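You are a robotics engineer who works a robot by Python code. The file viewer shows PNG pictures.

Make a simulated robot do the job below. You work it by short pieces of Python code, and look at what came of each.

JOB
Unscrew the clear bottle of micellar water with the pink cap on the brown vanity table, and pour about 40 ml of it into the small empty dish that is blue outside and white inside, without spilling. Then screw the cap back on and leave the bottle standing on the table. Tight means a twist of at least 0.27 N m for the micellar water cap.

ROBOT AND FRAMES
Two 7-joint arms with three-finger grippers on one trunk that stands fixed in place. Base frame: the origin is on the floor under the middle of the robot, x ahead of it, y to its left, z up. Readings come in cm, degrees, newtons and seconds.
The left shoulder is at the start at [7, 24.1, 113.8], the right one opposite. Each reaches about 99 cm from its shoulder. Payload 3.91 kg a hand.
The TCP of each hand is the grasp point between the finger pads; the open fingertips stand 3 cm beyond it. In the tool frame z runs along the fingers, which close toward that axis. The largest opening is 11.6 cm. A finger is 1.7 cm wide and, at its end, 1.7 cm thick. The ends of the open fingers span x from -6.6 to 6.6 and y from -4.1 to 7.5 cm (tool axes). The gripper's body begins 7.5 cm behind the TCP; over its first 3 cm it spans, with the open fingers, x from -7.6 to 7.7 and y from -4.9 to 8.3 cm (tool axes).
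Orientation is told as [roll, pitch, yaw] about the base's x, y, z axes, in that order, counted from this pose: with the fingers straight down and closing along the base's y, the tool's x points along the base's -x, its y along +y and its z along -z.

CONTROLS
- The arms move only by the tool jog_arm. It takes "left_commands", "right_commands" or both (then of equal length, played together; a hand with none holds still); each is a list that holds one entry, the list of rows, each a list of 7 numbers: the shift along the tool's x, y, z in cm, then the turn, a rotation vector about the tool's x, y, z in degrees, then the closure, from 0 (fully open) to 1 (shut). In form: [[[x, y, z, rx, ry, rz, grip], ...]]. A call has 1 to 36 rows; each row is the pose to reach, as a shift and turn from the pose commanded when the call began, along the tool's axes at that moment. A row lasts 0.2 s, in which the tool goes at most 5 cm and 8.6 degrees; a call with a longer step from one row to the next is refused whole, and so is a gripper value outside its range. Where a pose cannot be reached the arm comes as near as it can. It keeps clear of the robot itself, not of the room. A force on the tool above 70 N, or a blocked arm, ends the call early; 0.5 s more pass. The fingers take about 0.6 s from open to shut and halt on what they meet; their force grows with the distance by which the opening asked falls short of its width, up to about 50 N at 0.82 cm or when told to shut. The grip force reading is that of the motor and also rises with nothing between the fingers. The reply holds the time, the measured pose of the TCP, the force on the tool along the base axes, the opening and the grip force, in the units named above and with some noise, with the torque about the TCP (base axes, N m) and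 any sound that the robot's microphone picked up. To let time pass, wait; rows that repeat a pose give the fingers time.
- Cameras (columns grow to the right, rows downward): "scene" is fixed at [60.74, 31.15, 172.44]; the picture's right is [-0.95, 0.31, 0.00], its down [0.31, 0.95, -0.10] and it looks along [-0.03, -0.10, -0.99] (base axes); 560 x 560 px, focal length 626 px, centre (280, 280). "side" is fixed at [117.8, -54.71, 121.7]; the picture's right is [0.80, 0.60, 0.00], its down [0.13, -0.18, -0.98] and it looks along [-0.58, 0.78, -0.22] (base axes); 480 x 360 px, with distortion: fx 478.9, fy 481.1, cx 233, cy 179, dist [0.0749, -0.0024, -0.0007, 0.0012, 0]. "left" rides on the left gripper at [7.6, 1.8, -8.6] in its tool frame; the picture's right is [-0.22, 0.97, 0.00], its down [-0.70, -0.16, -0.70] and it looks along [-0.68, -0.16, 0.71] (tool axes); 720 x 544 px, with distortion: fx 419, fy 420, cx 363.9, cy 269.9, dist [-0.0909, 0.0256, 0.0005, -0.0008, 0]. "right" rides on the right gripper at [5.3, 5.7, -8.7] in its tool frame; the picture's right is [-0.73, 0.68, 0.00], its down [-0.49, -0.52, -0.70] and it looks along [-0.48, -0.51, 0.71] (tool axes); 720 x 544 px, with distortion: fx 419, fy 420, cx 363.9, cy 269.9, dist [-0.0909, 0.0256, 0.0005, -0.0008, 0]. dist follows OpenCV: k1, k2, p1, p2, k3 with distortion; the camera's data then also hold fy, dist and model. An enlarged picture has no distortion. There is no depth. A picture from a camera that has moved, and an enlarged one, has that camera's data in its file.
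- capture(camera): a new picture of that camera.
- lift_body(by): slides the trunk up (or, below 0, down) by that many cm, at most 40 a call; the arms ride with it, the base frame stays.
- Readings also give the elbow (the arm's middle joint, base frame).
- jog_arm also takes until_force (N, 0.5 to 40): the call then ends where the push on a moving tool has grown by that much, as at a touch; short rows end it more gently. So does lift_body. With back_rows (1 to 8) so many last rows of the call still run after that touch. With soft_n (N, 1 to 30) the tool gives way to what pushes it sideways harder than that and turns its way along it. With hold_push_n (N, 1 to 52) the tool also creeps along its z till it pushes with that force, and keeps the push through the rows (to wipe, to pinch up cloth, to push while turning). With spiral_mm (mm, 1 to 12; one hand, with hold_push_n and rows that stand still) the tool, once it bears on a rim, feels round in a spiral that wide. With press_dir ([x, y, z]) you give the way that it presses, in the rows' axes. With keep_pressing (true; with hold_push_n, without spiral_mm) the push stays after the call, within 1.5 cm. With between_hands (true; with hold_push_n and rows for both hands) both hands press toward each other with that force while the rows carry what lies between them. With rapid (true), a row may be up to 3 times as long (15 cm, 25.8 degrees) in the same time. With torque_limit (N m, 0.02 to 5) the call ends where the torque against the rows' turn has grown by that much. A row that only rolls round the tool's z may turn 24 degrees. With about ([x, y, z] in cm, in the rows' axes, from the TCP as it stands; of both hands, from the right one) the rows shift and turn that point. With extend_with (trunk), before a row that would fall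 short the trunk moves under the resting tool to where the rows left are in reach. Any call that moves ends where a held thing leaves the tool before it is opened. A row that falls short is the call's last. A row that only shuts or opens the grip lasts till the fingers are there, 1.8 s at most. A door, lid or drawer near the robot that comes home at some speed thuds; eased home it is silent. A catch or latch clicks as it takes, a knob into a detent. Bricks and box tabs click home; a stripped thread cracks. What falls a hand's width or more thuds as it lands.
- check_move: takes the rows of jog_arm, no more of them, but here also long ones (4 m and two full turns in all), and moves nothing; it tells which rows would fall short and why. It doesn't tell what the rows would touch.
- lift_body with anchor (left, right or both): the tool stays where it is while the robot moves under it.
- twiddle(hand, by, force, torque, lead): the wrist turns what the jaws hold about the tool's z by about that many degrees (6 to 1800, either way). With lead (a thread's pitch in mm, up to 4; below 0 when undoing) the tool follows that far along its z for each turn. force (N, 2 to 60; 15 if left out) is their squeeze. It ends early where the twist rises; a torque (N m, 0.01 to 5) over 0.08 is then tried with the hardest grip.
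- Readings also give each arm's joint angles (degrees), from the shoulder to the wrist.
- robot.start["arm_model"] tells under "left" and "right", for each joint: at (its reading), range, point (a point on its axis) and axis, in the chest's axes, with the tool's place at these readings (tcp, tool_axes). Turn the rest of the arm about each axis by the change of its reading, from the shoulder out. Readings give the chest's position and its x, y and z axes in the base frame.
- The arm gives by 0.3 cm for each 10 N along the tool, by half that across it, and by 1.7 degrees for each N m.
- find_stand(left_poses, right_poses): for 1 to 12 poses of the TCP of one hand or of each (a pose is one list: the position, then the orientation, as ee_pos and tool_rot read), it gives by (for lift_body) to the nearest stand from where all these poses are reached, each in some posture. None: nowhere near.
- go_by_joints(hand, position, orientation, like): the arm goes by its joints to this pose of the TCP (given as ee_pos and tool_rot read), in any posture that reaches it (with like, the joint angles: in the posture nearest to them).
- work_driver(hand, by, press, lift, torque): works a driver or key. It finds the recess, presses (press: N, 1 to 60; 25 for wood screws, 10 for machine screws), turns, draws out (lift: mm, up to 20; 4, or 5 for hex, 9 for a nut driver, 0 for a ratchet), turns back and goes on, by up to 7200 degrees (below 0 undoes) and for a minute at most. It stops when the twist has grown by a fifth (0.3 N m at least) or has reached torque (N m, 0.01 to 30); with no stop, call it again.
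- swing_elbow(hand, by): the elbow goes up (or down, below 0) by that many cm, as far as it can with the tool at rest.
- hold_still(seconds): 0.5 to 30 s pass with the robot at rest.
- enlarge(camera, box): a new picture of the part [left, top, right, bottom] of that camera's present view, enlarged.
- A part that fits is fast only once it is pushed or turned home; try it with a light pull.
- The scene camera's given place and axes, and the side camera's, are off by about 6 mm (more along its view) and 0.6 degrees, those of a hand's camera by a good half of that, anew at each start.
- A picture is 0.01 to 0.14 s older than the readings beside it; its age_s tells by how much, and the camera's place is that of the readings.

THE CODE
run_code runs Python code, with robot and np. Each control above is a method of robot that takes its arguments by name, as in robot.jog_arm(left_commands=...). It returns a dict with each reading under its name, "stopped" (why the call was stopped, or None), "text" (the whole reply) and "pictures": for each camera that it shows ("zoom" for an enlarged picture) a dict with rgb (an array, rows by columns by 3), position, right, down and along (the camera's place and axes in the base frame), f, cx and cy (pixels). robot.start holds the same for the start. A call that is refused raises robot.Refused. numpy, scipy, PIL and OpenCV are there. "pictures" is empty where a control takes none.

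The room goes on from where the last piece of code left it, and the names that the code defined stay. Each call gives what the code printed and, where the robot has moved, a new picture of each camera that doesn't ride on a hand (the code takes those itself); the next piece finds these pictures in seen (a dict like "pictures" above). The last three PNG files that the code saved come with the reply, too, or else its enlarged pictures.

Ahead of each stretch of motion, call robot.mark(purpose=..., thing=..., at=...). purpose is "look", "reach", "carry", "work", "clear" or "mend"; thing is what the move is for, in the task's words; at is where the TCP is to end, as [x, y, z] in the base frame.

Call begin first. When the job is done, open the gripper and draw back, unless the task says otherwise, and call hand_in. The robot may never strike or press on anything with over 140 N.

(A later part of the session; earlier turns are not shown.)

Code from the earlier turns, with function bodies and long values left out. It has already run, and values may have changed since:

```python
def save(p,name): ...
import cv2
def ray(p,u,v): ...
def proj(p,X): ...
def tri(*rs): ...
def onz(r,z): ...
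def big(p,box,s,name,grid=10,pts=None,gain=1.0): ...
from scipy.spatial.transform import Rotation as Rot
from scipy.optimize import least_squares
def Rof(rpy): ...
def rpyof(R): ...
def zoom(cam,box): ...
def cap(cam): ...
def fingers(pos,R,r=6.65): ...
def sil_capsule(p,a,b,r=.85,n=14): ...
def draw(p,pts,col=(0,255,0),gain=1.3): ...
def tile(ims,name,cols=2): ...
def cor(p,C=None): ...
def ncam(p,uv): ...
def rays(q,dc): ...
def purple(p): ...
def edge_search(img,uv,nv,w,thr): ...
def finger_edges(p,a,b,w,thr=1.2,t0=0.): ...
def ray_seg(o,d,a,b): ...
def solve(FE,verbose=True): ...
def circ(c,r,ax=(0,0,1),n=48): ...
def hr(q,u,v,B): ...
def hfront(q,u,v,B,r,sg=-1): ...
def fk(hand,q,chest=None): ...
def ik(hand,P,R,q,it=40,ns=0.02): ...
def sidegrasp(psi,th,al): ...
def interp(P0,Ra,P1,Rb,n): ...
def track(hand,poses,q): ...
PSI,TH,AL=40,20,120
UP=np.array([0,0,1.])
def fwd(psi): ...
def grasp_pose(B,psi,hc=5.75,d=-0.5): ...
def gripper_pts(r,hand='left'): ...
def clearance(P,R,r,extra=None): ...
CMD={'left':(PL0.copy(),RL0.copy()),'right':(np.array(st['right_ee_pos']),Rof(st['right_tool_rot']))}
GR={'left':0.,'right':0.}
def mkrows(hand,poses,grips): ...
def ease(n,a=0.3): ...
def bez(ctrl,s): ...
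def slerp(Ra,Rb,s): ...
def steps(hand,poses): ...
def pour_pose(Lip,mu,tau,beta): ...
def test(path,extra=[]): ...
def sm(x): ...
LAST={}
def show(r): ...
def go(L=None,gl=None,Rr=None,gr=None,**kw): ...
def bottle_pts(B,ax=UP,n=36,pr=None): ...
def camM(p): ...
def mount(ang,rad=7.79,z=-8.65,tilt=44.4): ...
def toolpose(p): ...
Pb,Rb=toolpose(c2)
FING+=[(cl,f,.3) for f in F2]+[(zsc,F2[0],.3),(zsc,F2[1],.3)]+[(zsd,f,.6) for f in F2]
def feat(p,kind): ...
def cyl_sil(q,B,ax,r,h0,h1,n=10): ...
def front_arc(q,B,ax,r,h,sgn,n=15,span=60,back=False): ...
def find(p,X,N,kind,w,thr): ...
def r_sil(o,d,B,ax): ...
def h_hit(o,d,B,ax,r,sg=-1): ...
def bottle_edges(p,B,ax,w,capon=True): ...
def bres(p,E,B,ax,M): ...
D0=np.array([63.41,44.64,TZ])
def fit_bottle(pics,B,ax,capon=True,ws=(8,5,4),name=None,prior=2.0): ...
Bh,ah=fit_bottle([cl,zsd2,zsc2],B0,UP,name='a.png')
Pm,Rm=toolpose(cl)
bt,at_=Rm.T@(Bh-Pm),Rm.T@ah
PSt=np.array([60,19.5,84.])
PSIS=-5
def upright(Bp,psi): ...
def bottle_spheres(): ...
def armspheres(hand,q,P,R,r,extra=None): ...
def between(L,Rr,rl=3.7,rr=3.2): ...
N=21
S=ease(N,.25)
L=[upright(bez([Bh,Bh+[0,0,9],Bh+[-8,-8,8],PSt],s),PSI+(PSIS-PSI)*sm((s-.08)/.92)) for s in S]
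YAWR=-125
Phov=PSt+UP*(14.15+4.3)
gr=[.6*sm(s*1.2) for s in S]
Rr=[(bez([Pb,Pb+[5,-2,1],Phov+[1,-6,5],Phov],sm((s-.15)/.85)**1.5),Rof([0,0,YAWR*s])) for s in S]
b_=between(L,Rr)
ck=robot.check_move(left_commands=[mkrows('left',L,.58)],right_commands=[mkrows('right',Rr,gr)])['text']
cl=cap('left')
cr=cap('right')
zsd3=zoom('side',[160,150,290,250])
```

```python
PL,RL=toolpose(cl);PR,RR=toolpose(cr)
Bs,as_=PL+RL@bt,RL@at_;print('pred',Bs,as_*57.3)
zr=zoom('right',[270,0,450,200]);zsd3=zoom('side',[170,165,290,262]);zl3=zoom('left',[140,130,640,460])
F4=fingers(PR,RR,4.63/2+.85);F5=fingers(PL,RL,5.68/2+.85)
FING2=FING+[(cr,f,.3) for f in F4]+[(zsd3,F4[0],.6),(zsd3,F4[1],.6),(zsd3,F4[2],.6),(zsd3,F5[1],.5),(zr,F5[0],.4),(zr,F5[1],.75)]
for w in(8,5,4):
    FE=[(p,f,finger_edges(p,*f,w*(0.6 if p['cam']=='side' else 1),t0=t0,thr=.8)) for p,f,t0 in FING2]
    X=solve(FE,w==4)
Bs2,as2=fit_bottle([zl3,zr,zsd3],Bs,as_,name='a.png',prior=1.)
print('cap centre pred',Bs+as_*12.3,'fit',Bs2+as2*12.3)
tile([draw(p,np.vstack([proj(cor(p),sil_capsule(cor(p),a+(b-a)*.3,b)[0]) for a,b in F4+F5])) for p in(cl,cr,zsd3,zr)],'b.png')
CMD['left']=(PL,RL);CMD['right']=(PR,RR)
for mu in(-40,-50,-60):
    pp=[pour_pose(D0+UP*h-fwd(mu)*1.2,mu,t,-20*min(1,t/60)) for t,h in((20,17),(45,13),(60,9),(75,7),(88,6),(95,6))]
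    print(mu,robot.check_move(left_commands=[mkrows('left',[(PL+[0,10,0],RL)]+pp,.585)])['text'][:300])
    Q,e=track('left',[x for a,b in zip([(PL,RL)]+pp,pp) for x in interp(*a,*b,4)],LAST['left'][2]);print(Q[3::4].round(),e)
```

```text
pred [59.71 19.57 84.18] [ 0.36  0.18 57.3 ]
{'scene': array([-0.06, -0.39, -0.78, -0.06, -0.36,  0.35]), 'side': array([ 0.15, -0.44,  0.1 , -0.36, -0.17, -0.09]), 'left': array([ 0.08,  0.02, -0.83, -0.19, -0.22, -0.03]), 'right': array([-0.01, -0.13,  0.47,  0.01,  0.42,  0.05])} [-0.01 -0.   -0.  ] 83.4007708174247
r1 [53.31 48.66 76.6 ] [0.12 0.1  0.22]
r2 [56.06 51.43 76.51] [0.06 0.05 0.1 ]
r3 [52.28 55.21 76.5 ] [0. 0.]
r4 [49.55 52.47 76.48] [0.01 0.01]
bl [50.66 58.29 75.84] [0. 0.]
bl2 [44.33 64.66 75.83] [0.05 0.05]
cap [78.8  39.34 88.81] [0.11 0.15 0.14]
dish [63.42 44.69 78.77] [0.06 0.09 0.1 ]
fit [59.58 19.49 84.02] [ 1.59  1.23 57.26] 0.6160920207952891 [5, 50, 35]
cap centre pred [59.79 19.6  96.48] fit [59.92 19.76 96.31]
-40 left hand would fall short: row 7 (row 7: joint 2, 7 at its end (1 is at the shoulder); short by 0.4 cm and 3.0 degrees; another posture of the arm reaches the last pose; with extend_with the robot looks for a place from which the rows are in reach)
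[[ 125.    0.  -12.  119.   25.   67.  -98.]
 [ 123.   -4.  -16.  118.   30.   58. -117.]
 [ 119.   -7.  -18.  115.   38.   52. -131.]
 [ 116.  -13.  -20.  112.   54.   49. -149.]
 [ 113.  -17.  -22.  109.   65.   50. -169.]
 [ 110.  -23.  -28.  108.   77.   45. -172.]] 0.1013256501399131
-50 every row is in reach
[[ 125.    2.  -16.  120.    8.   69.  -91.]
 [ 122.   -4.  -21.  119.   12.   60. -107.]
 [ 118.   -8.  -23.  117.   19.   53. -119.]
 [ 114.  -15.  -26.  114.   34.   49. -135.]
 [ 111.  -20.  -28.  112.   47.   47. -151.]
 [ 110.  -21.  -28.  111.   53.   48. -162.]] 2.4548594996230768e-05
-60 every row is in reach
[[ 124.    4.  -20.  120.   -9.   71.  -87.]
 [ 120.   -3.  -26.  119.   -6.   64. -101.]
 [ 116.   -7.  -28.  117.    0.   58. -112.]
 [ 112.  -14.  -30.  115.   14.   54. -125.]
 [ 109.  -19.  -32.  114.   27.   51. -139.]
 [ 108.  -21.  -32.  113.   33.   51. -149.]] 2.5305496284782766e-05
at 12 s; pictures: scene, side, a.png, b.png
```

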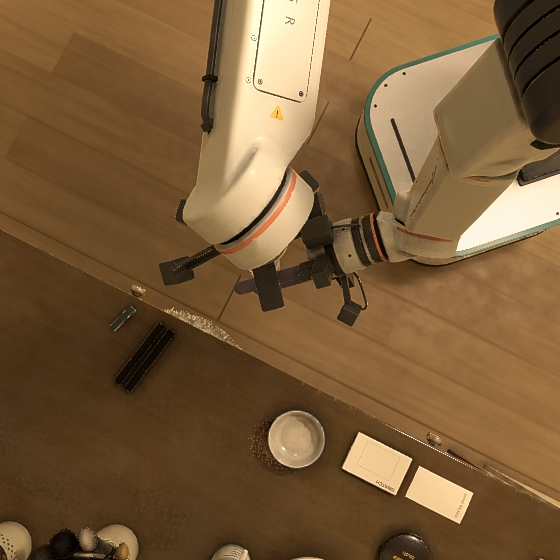

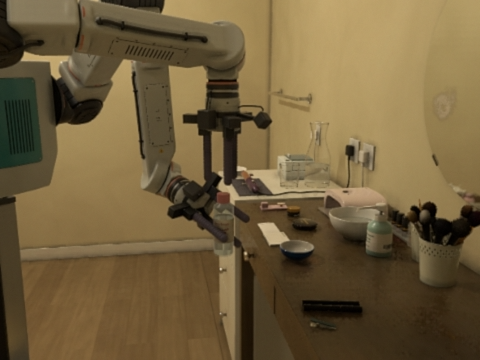

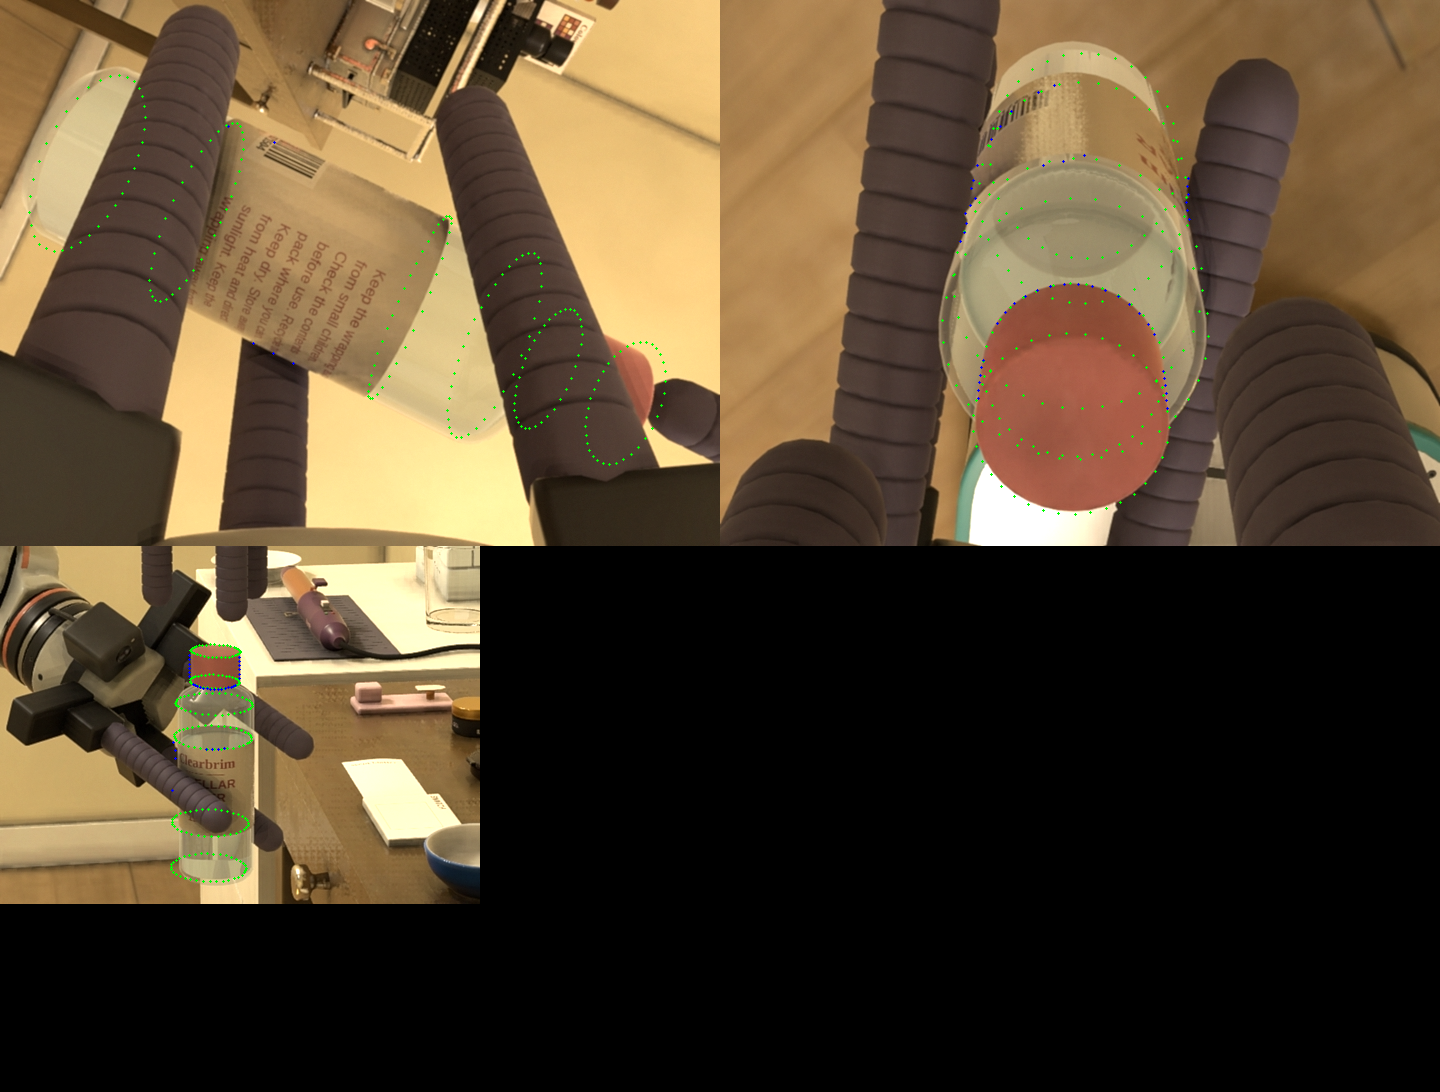

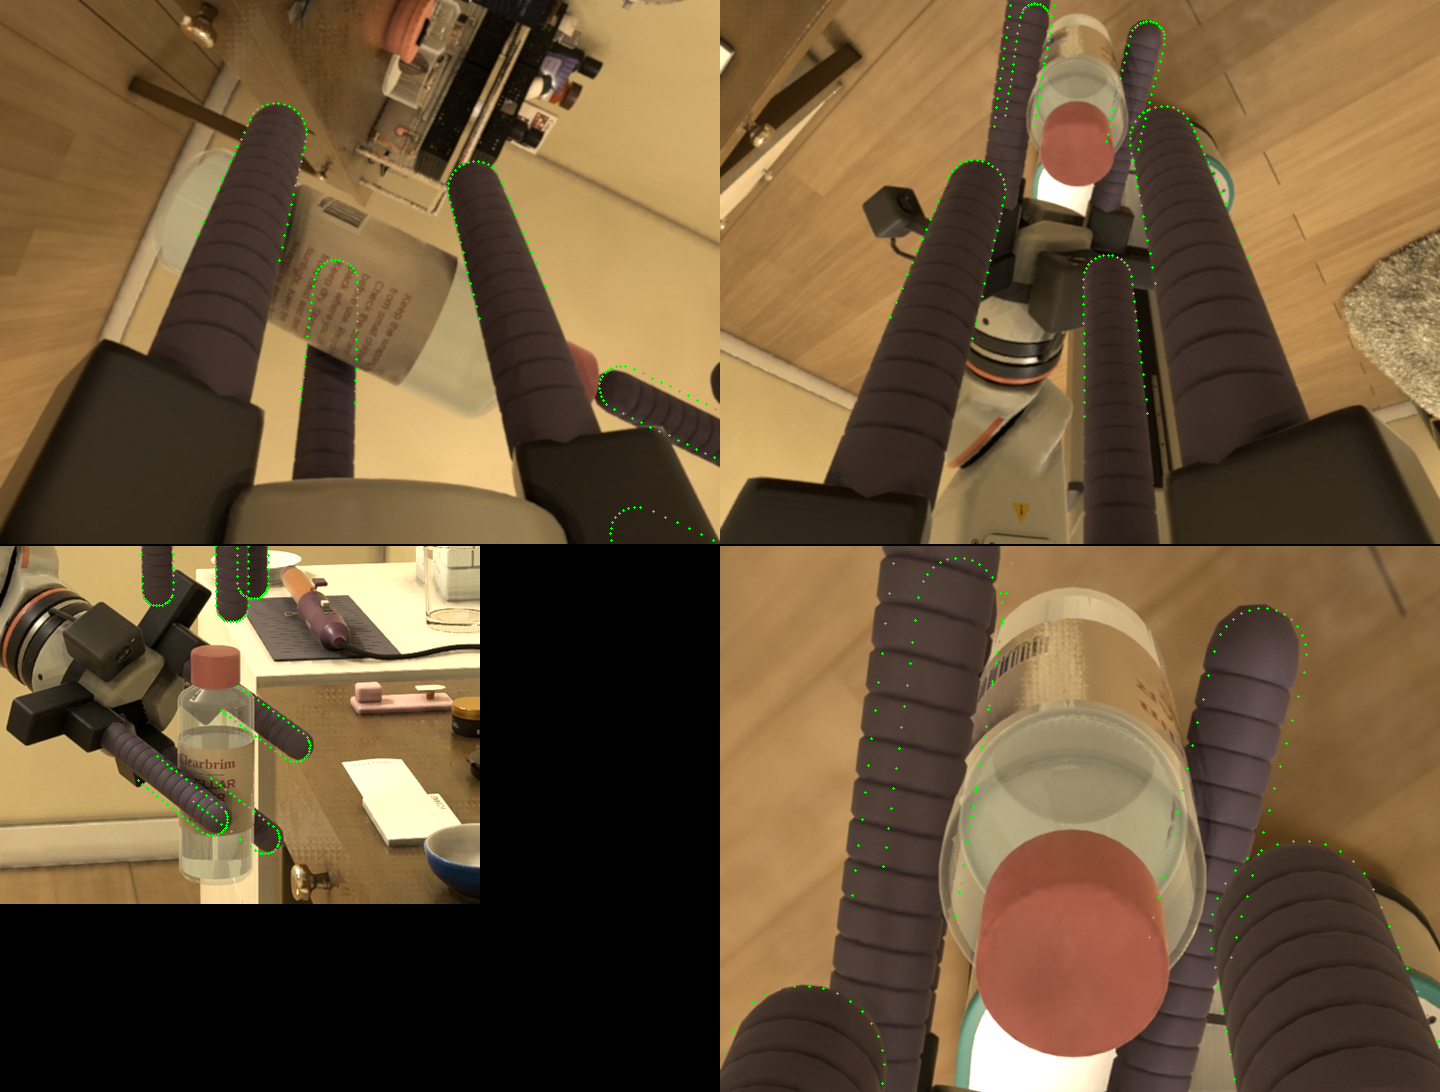

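```python
def cap_outline(q,Ct,ax,r=1.335,h=1.74,n=40):
    P=np.vstack([circ(Ct-ax*.06,r,ax,90),circ(Ct,r-.06,ax,90),circ(Ct-ax*h,r,ax,90)]);uv=proj(q,P)
    return cv2.convexHull(uv.astype(np.float32))[:,0].astype(float)
def pink_contour(p,thr=None):
    f=feat(p,'pink');m=(f>(thr or 55)).astype(np.uint8);cs,_=cv2.findContours(m,cv2.RETR_EXTERNAL,cv2.CHAIN_APPROX_NONE)
    return cs
def fit_cap(pics,Ct,ax,name=None):
    for w in(10,5,3):
        EE=[]
        for p in pics:
            H=cap_outline(cor(p),Ct,ax);Hc=np.vstack([H,H[:1]]);s=np.r_[0,np.cumsum(np.linalg.norm(np.diff(Hc,axis=0),axis=1))];t=np.linspace(0,s[-1],50,endpoint=False)
            g=lambda t:np.c_[np.interp(t%s[-1],s,Hc[:,0]),np.interp(t%s[-1],s,Hc[:,1])]
            U=g(t);T=g(t+2)-g(t-2);Nn=np.c_[T[:,1],-T[:,0]];Nn/=np.linalg.norm(Nn,axis=1)[:,None];Nn*=np.sign(((U-U.mean(0))*Nn).sum(1))[:,None]
            EE.append(edge_search(feat(p,'pink'),U,Nn,w*(.6 if p['cam']=='side' else 1),3)[0])
        def res(x):
            r=[]
            for p,E in zip(pics,EE):
                q=cor(p);H=cap_outline(q,x,ax).astype(np.float32);sc_=np.linalg.norm(x-q['position'])/q['f']
                r+=[cv2.pointPolygonTest(H,(float(e[0]),float(e[1])),True)*sc_/(.02 if p['cam']!='side' else .05) for e in E]
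            return np.array(r)
        s=least_squares(res,Ct,loss='cauchy',diff_step=1e-4);Ct=s.x
    if name: tile([draw(p,np.vstack([proj(cor(p),bottle_pts(Ct-ax*13.06,ax))])) for p in pics],name)
    print('cap top',Ct,np.median(np.abs(s.fun)));return Ct
Ct=fit_cap([zr,zsd3],Bs2+as2*13.06,as_,'a.png')
print('in right tool',RR.T@(Ct-PR),' left pred',Bs+as_*13.06)
```

```text
cap top [59.92 19.75 97.09] 0.3261825289444902
in right tool [ 0.07 -0.13  5.47]  left pred [59.8  19.61 97.24]
at 12 s; pictures: a.png
```

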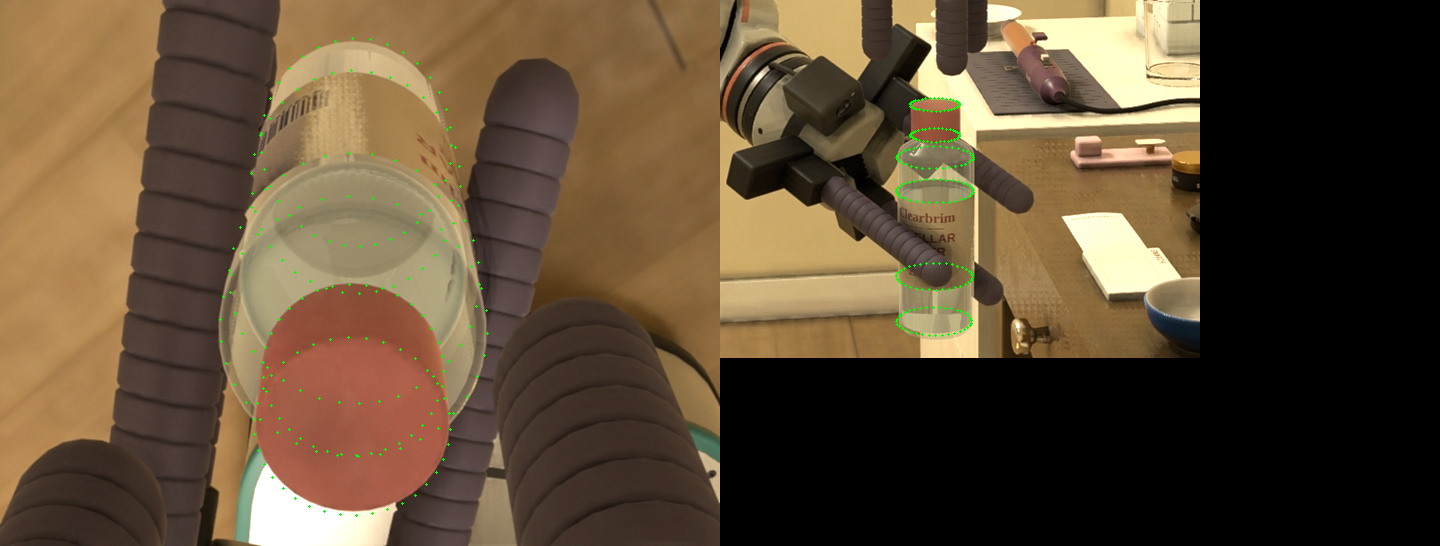

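```python
Rc=Rot.from_rotvec(np.cross(RR[:,2],-as_)).as_matrix()@RR
Pc=Ct+as_*0.97
S=ease(5)
path=[(PR+(Pc-PR)*np.array([min(1,2*s),min(1,2*s),s]),slerp(RR,Rc,s)) for s in S]+[(Pc,Rc)]*3
robot.mark(purpose='reach',thing='pink cap',at=Pc.round(1).tolist())
r=go(Rr=path,gr=[.6,.6,.6,.66,.7,.83,.83,.83])
cr=cap('right');cl=cap('left');zsd4=zoom('side',[185,170,265,230]);tile([cl['rgb'],cr['rgb'],zsd4['rgb']],'a.png')
for p in(cl,cr): print(toolpose(p)[0],rpyof(toolpose(p)[1]),CMD[p['cam']][0])
```

```text
stopped: None t 15.2
left [60.43 20.58 89.74] [67.1, -27.3, -83.6] err [0.04 0.1  0.19] [ 0.23 -0.18  0.1 ] F [-2.7, -2.8, -0.1] T [0.14, -0.11, 0.04] w 5.68 gf 46.1 q [133.4, -8.0, 0.2, 133.8, -24.7, 83.7, -79.3] elb [35.98, 19.16, 136.85]
right [59.96 19.58 98.12] [-0.1, -0.3, -124.8] err [ 0.04 -0.17  0.06] [-0.01 -0.11  0.1 ] F [1.7, 3.5, -0.1] T [0.11, -0.06, -0.01] w 2.56 gf 30.1 q [111.7, -10.4, 69.2, 61.6, 91.8, 96.1, -19.0] elb [40.79, -14.51, 126.04]
["right joints allow a turn about the tool's z of: [190.0, -150.0]", 'chest position: [0.47, 0.16, 113.89]']
[60.51 20.6  89.66] [ 66.97 -27.28 -83.67] [60.39 20.48 89.55]
[59.89 19.61 98.16] [  -0.19   -0.36 -124.84] [59.92 19.75 98.06]
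at 15 s; pictures: scene, side, a.png
```

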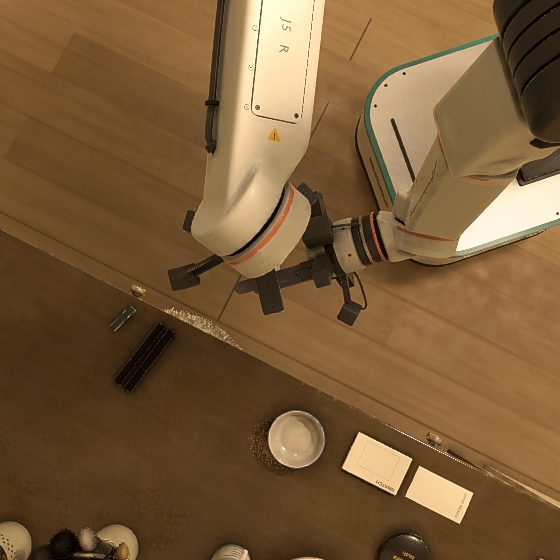

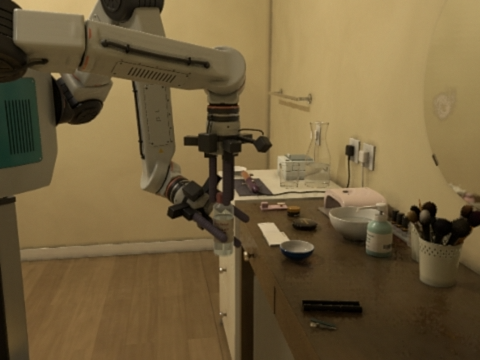

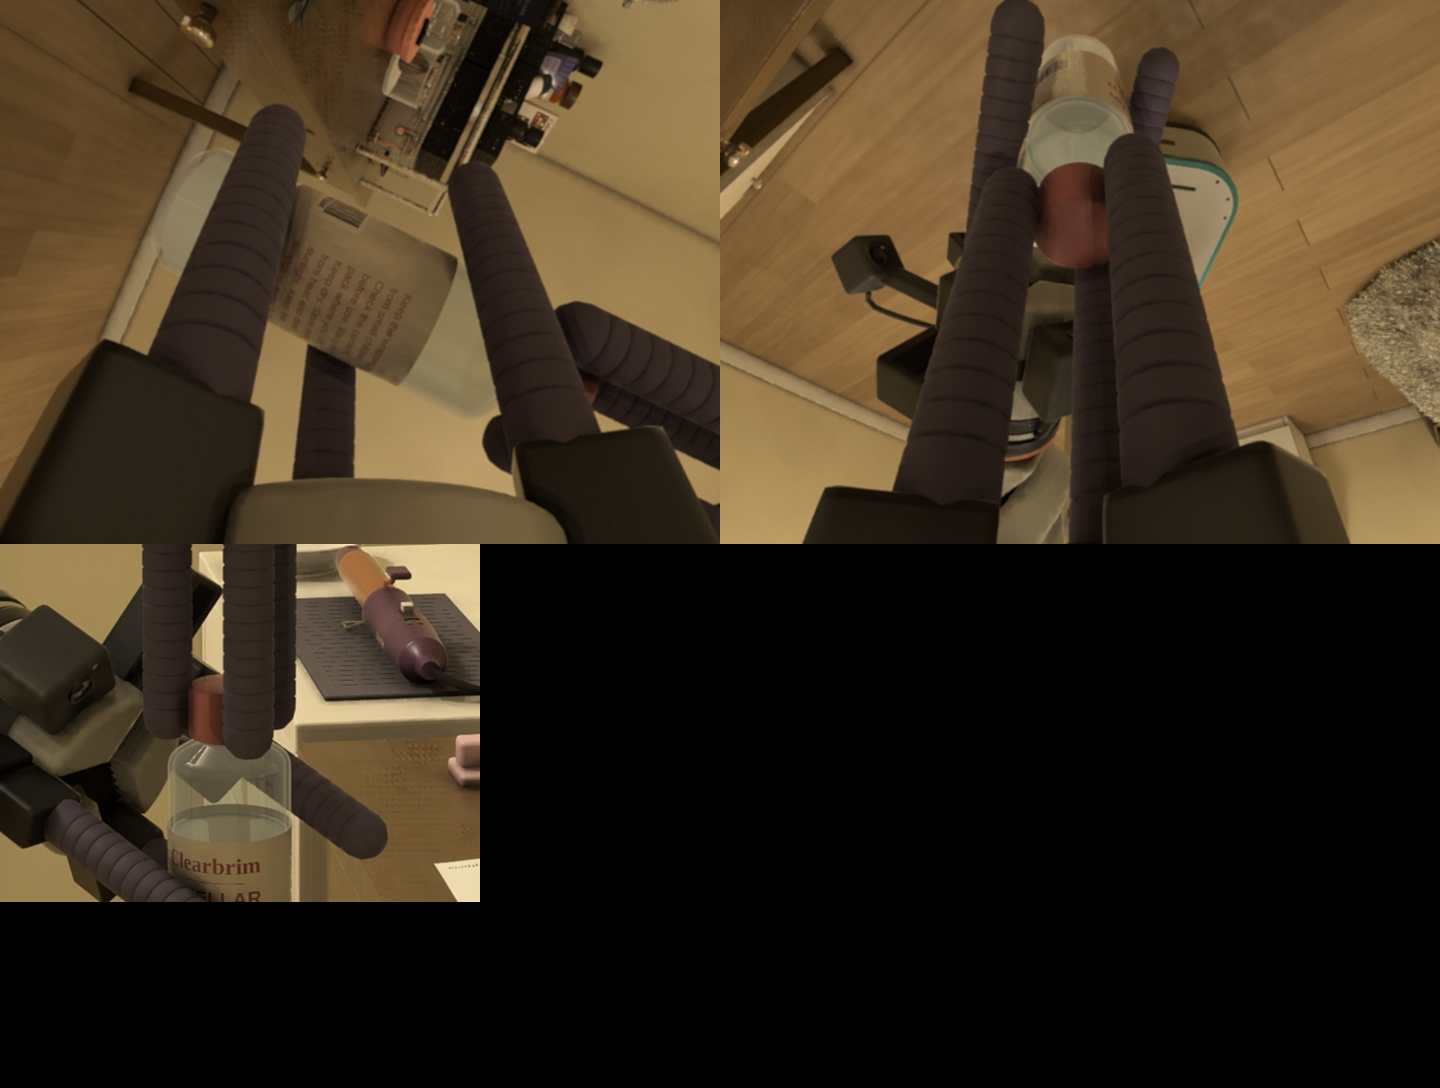

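```python
lab0=zoom('left',[260,170,470,400])
P0_,R0_=CMD['right'];P1_=P0_+[0.06,0.1,0]
angs=[0,-4,-12,-20,-36,-58,-80,-102,-122,-136,-142]
path=[(P1_+as_*(-a/360*.3),R0_@Rot.from_rotvec([0,0,np.radians(a)]).as_matrix()) for a in angs]
path+=[path[-1]]*2
robot.mark(purpose='work',thing='pink cap',at=path[-1][0].round(1).tolist())
try:
    r=go(Rr=path,gr=.87)
    lab1=zoom('left',[260,170,470,400]);cr=cap('right');zsd4=zoom('side',[185,170,265,230]);tile([lab0['rgb'],lab1['rgb'],cr['rgb'],zsd4['rgb']],'a.png')
except robot.Refused as e: print('refused',e)
```

```text
stopped: None t 18.3
left [60.41 20.57 89.58] [66.8, -27.9, -83.6] err [0.02 0.09 0.03] [-0.39  0.02 -0.04] F [-2.2, -3.6, -1.1] T [-0.1, -0.12, 0.03] w 5.68 gf 45.6 q [133.2, -7.9, 0.2, 133.8, -25.1, 84.0, -79.0] elb [35.87, 18.81, 136.41]
right [59.74 19.67 98.26] [0.8, -0.1, 17.3] err [-0.24 -0.18  0.08] [ 0.98 -0.22  0.2 ] F [2.8, 3.6, -0.7] T [0.45, -0.12, -0.04] w 2.48 gf 47.8 q [111.0, -9.5, 70.6, 62.5, 90.7, 95.8, -160.3] elb [40.85, -15.05, 125.56]
["right joints allow a turn about the tool's z of: [330.0, -10.0]", 'chest position: [0.48, 0.14, 113.91]']
at 18 s; pictures: scene, side, a.png
```

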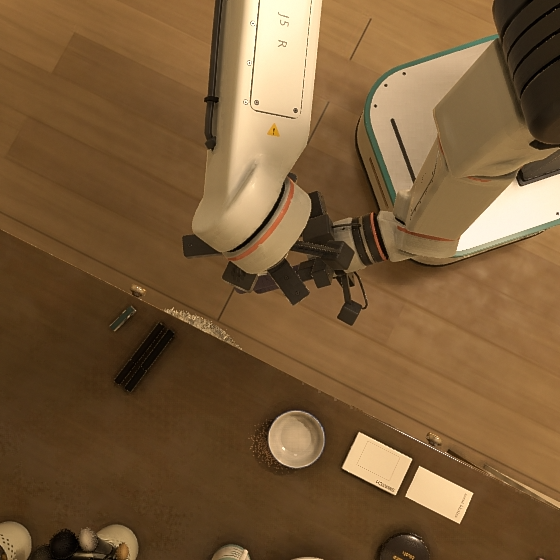

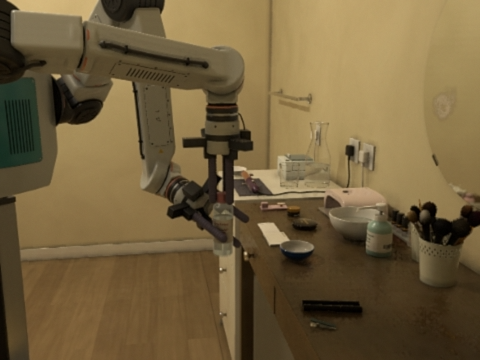

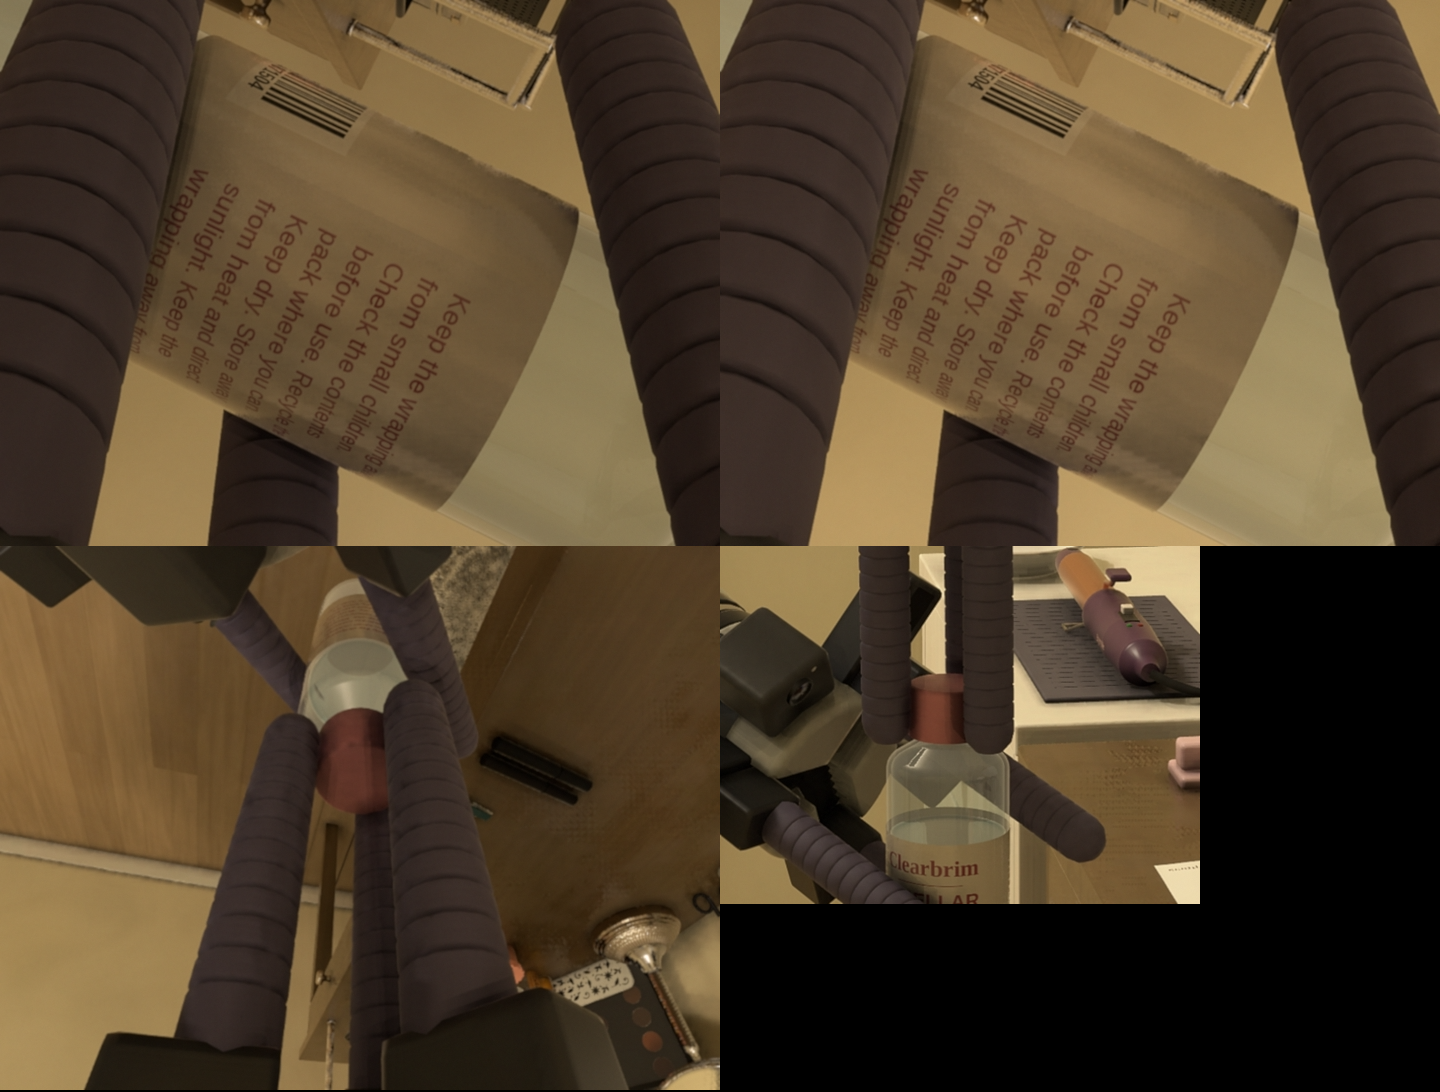

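```python
robot.mark(purpose='work',thing='pink cap',at=(CMD['right'][0]+UP*.5).round(1).tolist())
r=robot.twiddle(hand='right',by=-720,force=22,lead=-3)
show(r);print(r['text'])
cr=cap('right');cl=cap('left');zsd4=zoom('side',[185,170,265,230]);tile([cl['rgb'],cr['rgb'],zsd4['rgb']],'a.png')
for p in(cl,cr): print(toolpose(p)[0],rpyof(toolpose(p)[1]),CMD[p['cam']][0])
```

```text
stopped: it has come off its thread and is still held t 46.3
left [60.48 20.65 89.76] [67.3, -27.7, -83.7] err [0.09 0.17 0.21] [-0.15 -0.4   0.1 ] F [1.1, -0.2, -1.3] T [-0.03, 0.02, -0.01] w 5.68 gf 45.3 q [133.1, -8.0, 0.1, 133.7, -25.2, 84.4, -79.1] elb [35.97, 19.02, 136.69]
right [59.94 19.67 98.98] [0.6, 0.4, 7.1] err [-0.04 -0.18  0.8 ] [  0.65   0.14 -10.  ] F [0.3, 0.0, 0.9] T [-0.04, 0.0, 0.01] w 2.48 gf 49.5 q [109.8, -9.2, 73.4, 61.5, 86.9, 99.1, -151.5] elb [41.11, -15.02, 125.46]
['chest position: [0.47, 0.16, 113.91]', 'fingers rolled: -350.0', 'strokes: 3', 'stopped: it has come off its thread and is still held']
time: 46.3
left_ee_pos: [60.48, 20.65, 89.76]
left_tool_rot: [67.3, -27.7, -83.7]
left_wrist_force: [1.1, -0.2, -1.3]
left_torque: [-0.03, 0.02, -0.01]
left_grip_width: 5.68
left_grip_force: 45.3
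left_joint angles: [133.1, -8.0, 0.1, 133.7, -25.2, 84.4, -79.1]
left_elbow: [35.97, 19.02, 136.69]
right_ee_pos: [59.94, 19.67, 98.98]
right_tool_rot: [0.6, 0.4, 7.1]
right_wrist_force: [0.3, 0.0, 0.9]
right_torque: [-0.04, 0.0, 0.01]
right_grip_width: 2.48
right_grip_force: 49.5
right_joint angles: [109.8, -9.2, 73.4, 61.5, 86.9, 99.1, -151.5]
right_elbow: [41.11, -15.02, 125.46]
trunk travel left (down, up): [-67.5, 16.5]
chest position: [0.47, 0.16, 113.91]
chest axes: [[1.0, 0.0, -0.0044], [0.0, 1.0, -0.0011], [0.0044, 0.0011, 1.0]]
fingers rolled: -350.0
strokes: 3
stopped: it has come off its thread and is still held
[60.45 20.64 89.57] [ 67.16 -27.79 -83.79] [60.39 20.48 89.55]
[60.03 19.63 99.14] [0.61 0.42 7.13] [59.98 19.85 98.18]
at 46 s; pictures: scene, side, a.png
```

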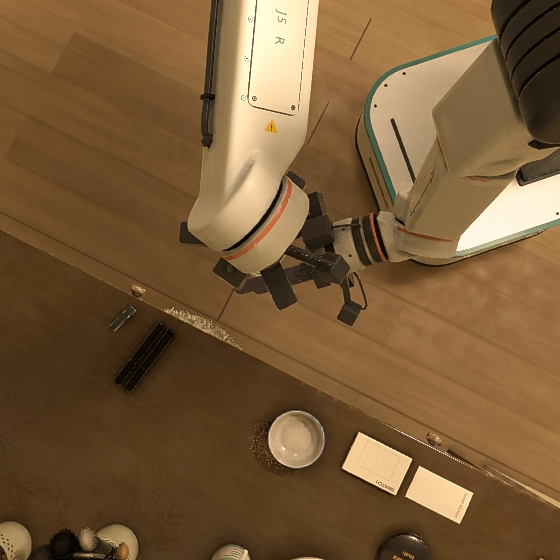

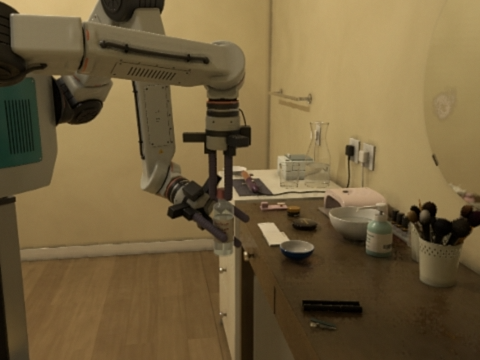

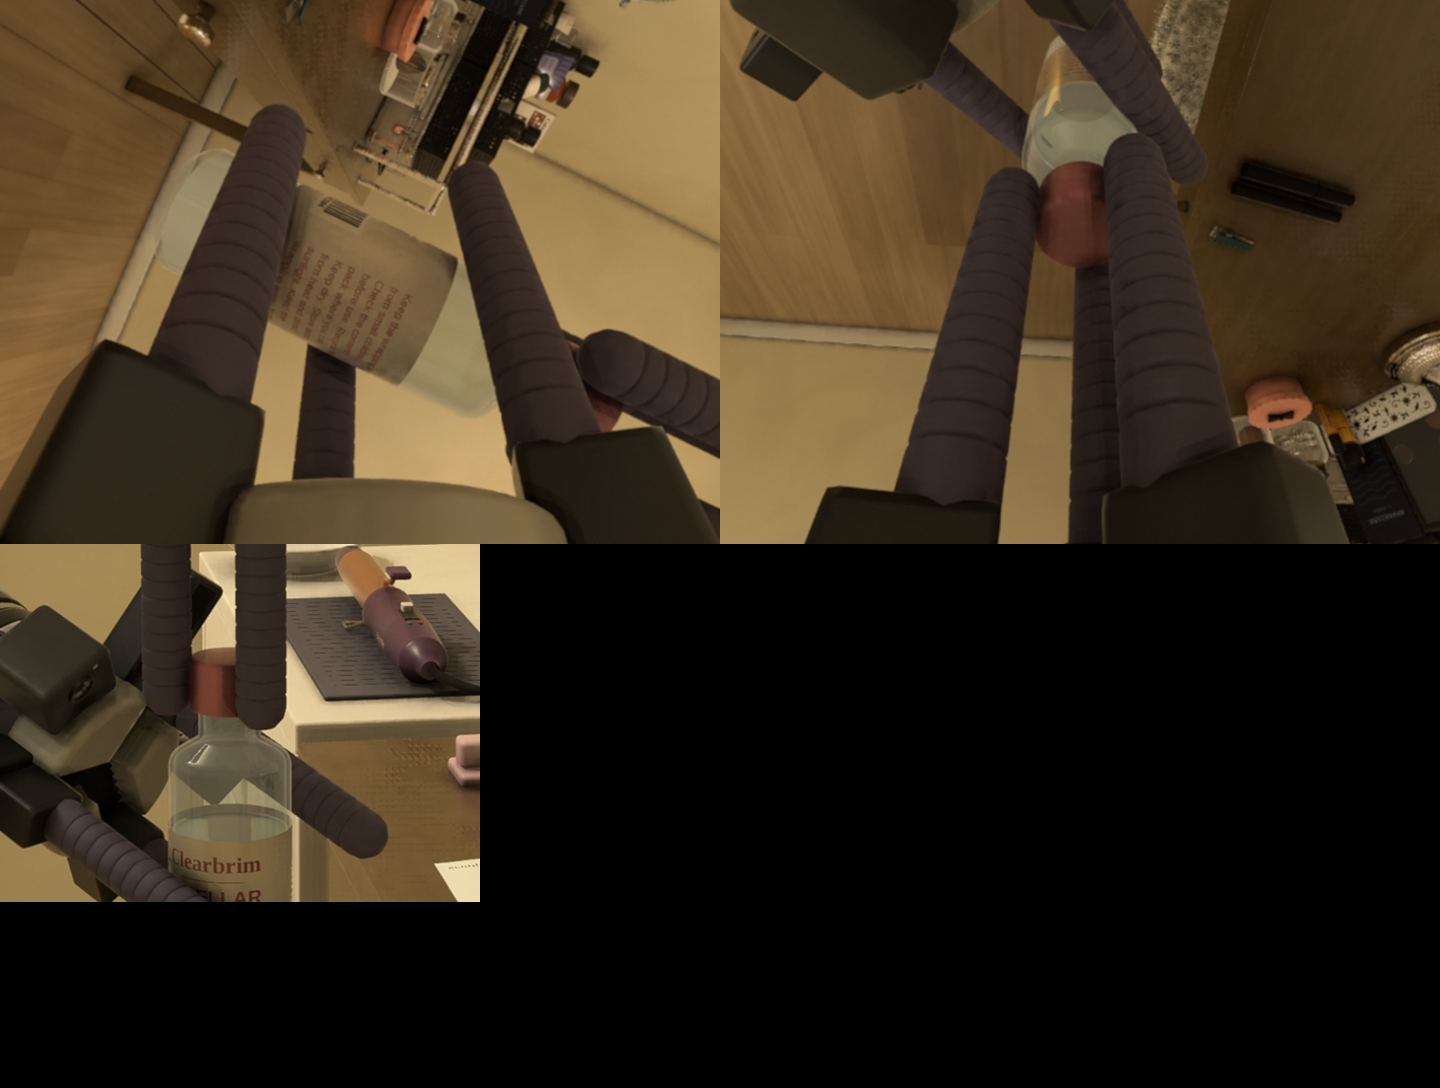

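```python
PRo=(toolpose(cr)[0]+LAST['right'][0])/2;RRo=toolpose(cr)[1];PLo=(toolpose(cl)[0]+LAST['left'][0])/2;RLo=toolpose(cl)[1]
CMD['right']=(PRo.copy(),RRo.copy());GR['right']=1.0
CMD['left']=(PLo.copy(),RLo.copy())
ax_=-RRo[:,2]
robot.mark(purpose='carry',thing='pink cap',at=(PRo+ax_*4.5).round(1).tolist())
r=go(Rr=[(PRo+ax_*4.5*s,RRo) for s in ease(5,.5)])
W0=[robot.hold_still(seconds=4)]
print(W0[0]['text'])
cr=cap('right');cl=cap('left');zsd5=zoom('side',[185,172,265,232]);zsd6=zoom('side',[185,200,265,260]);zr5=zoom('right',[270,0,450,200]);tile([zr5['rgb'],cl['rgb'],zsd6['rgb']],'a.png')
big(zsd5,[120,30,340,358],3,'b.png',gain=1.5)
for p in(cl,cr): print(toolpose(p)[0],rpyof(toolpose(p)[1]),CMD[p['cam']][0])
```

```text
stopped: None t 47.6
left [60.48 20.65 89.76] [67.2, -27.8, -83.8] err [0.01 0.   0.09] [-0.01 -0.03  0.  ] F [-0.1, -0.2, -2.2] T [0.01, -0.07, 0.0] w 5.68 gf 45.4 q [133.1, -8.0, 0.1, 133.7, -25.2, 84.4, -79.1] elb [35.97, 19.02, 136.69]
right [ 59.8   19.59 103.63] [0.6, 0.4, 7.1] err [-0.22 -0.02  0.07] [-0.01 -0.02 -0.03] F [1.2, 0.3, 0.4] T [0.0, 0.0, -0.01] w 2.48 gf 49.8 q [113.5, -9.5, 74.5, 59.6, 87.9, 103.4, -154.6] elb [40.4, -14.94, 127.43]
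["right joints allow a turn about the tool's z of: [330.0, -10.0]", 'chest position: [0.46, 0.16, 113.91]']
time: 51.6
left_ee_pos: [60.48, 20.65, 89.76]
left_tool_rot: [67.2, -27.8, -83.8]
left_wrist_force: [0.1, 0.2, -1.5]
left_mean force: [-0.04, -0.17, -1.2]
left_torque: [-0.02, -0.03, -0.02]
left_grip_width: 5.68
left_grip_force: 45.5
left_joint angles: [133.1, -8.0, 0.1, 133.8, -25.2, 84.4, -79.1]
left_elbow: [35.97, 19.02, 136.69]
right_ee_pos: [59.8, 19.59, 103.58]
right_tool_rot: [0.6, 0.4, 7.1]
right_wrist_force: [0.9, 0.0, -0.1]
right_mean force: [-0.03, -0.12, -0.22]
right_torque: [0.0, 0.0, 0.0]
right_grip_width: 2.48
right_grip_force: 49.7
right_joint angles: [113.5, -9.5, 74.5, 59.6, 87.9, 103.4, -154.6]
right_elbow: [40.69, -15.2, 127.27]
trunk travel left (down, up): [-67.5, 16.5]
chest position: [0.47, 0.16, 113.91]
chest axes: [[1.0, 0.0, -0.0044], [0.0, 1.0, -0.0011], [0.0044, 0.0011, 1.0]]
[60.45 20.65 89.58] [ 67.18 -27.82 -83.79] [60.47 20.65 89.67]
[ 59.95  19.52 103.58] [0.63 0.26 7.22] [ 60.02  19.61 103.56]
at 52 s; pictures: scene, side, a.png, b.png
```

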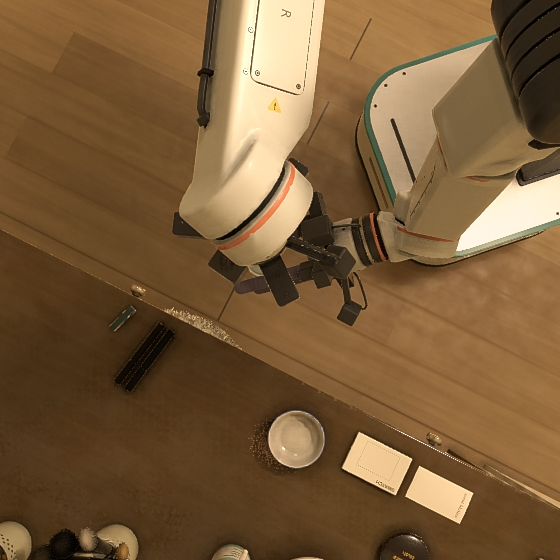

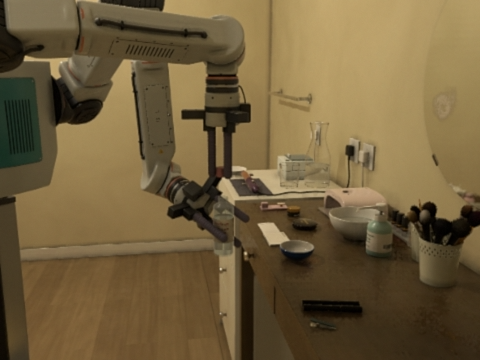

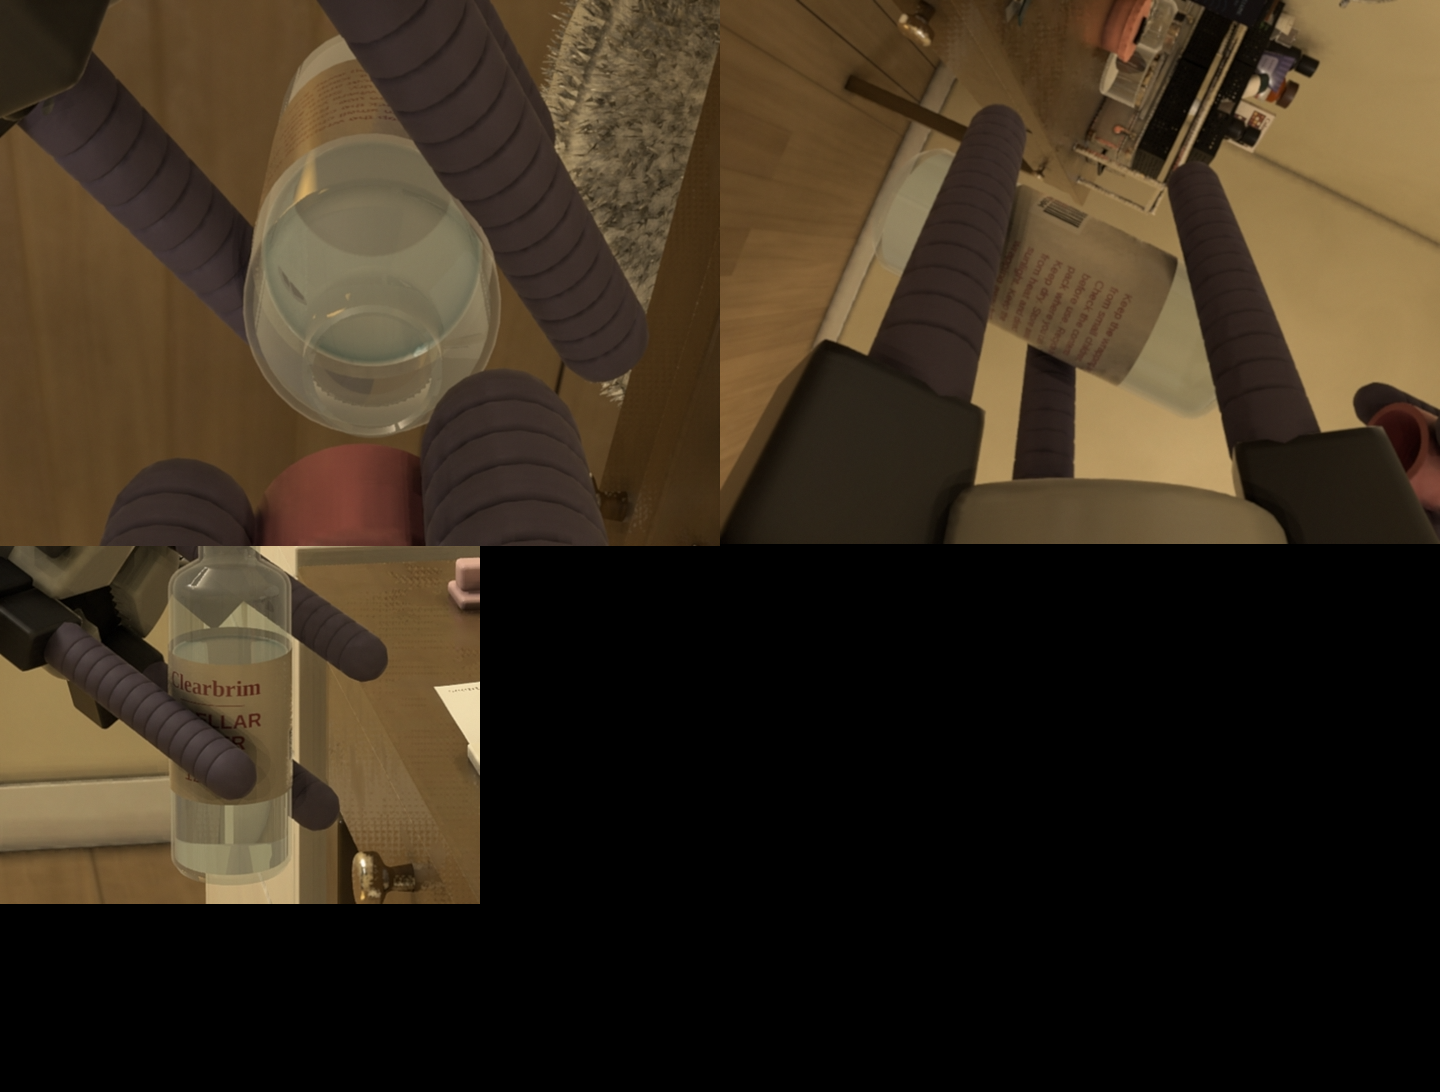

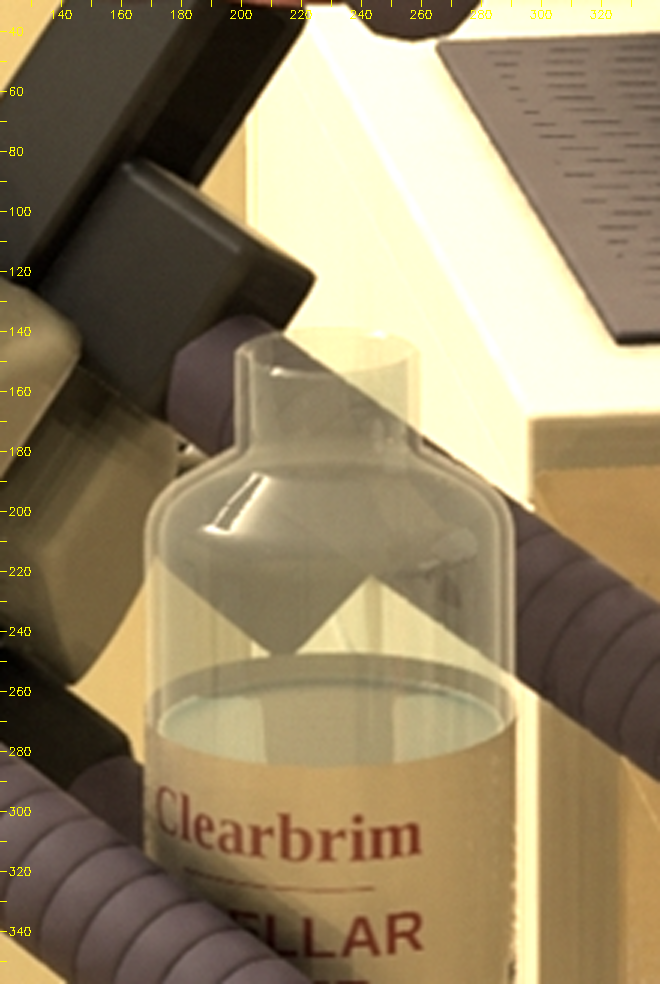

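```python
BsO=Ct-as_*13.06
q=cor(zsd5)
def hr2(q,u,v,B,ax):
    o,d=ray(q,u,v);n=np.cross(d,ax);n/=np.linalg.norm(n);w=B-o;c_=d@ax;t=((d@w)*c_-w@ax)/(1-c_**2)
    return round(float(t),2),round(float(n@w),2)
for uv in[(198,147),(259.3,146),(202.7,165),(255,165),(198,179),(259.5,179),(202.7,182),(255,182),(180,191),(279,191),(182,195),(277,195),(168,208),(291,208),(172.7,210),(286.7,210),(168,266),(291.5,266),(172.7,240),(286.7,240)]: print(uv,hr2(q,*uv,BsO,as_))
def hh(p,uv,r,sg,B=None,ax=None):
    o,d=rays(cor(p),ncam(p,[uv]));return round(float(h_hit(o,d,BsO if B is None else B,as_ if ax is None else ax,r,sg)[0]),2)
print('label f',hh(zsd5,(230,285),2.13,-1),'b',hh(zsd5,(230,247.5),2.13,1),'liq b',hh(zsd5,(230,256.5),1.95,1),'neck f',hh(zsd5,(229,155),1.0,-1),'b',hh(zsd5,(229,138.5),1.05,1))
pr=[(12.4,1.05),(12.4,.89),(7.9,1.95),(8.17,2.13),(3.17,2.13),(0.3,1.95),(0,1.85),(10.3,2.11)]
big(zsd6,[140,200,330,358],4,'a.png',gain=1.5)
zd=zoom('scene',[260,402,334,476]);zd2=zoom('side',[268,228,328,273])
tile([draw(zr5,proj(cor(zr5),bottle_pts(BsO,as_,pr=pr[:4]))),draw(zsd6,proj(cor(zsd6),bottle_pts(BsO,as_,pr=pr))),zd['rgb'],cv2.resize(zd2['rgb'],None,fx=1.5,fy=1.5)],'b.png')
```

```text
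(198, 147) (12.38, 1.05)
(259.3, 146) (12.42, -1.03)
(202.7, 165) (11.75, 0.89)
(255, 165) (11.75, -0.89)
(198, 179) (11.25, 1.05)
(259.5, 179) (11.26, -1.04)
(202.7, 182) (11.15, 0.89)
(255, 182) (11.15, -0.89)
(180, 191) (10.83, 1.66)
(279, 191) (10.84, -1.71)
(182, 195) (10.69, 1.59)
(277, 195) (10.7, -1.64)
(168, 208) (10.24, 2.07)
(291, 208) (10.25, -2.12)
(172.7, 210) (10.16, 1.91)
(286.7, 210) (10.17, -1.97)
(168, 266) (8.17, 2.07)
(291.5, 266) (8.18, -2.15)
(172.7, 240) (9.1, 1.91)
(286.7, 240) (9.1, -1.98)
label f 8.17 b 8.15 liq b 7.88 neck f 12.38 b 12.4
at 52 s; pictures: a.png, b.png
```

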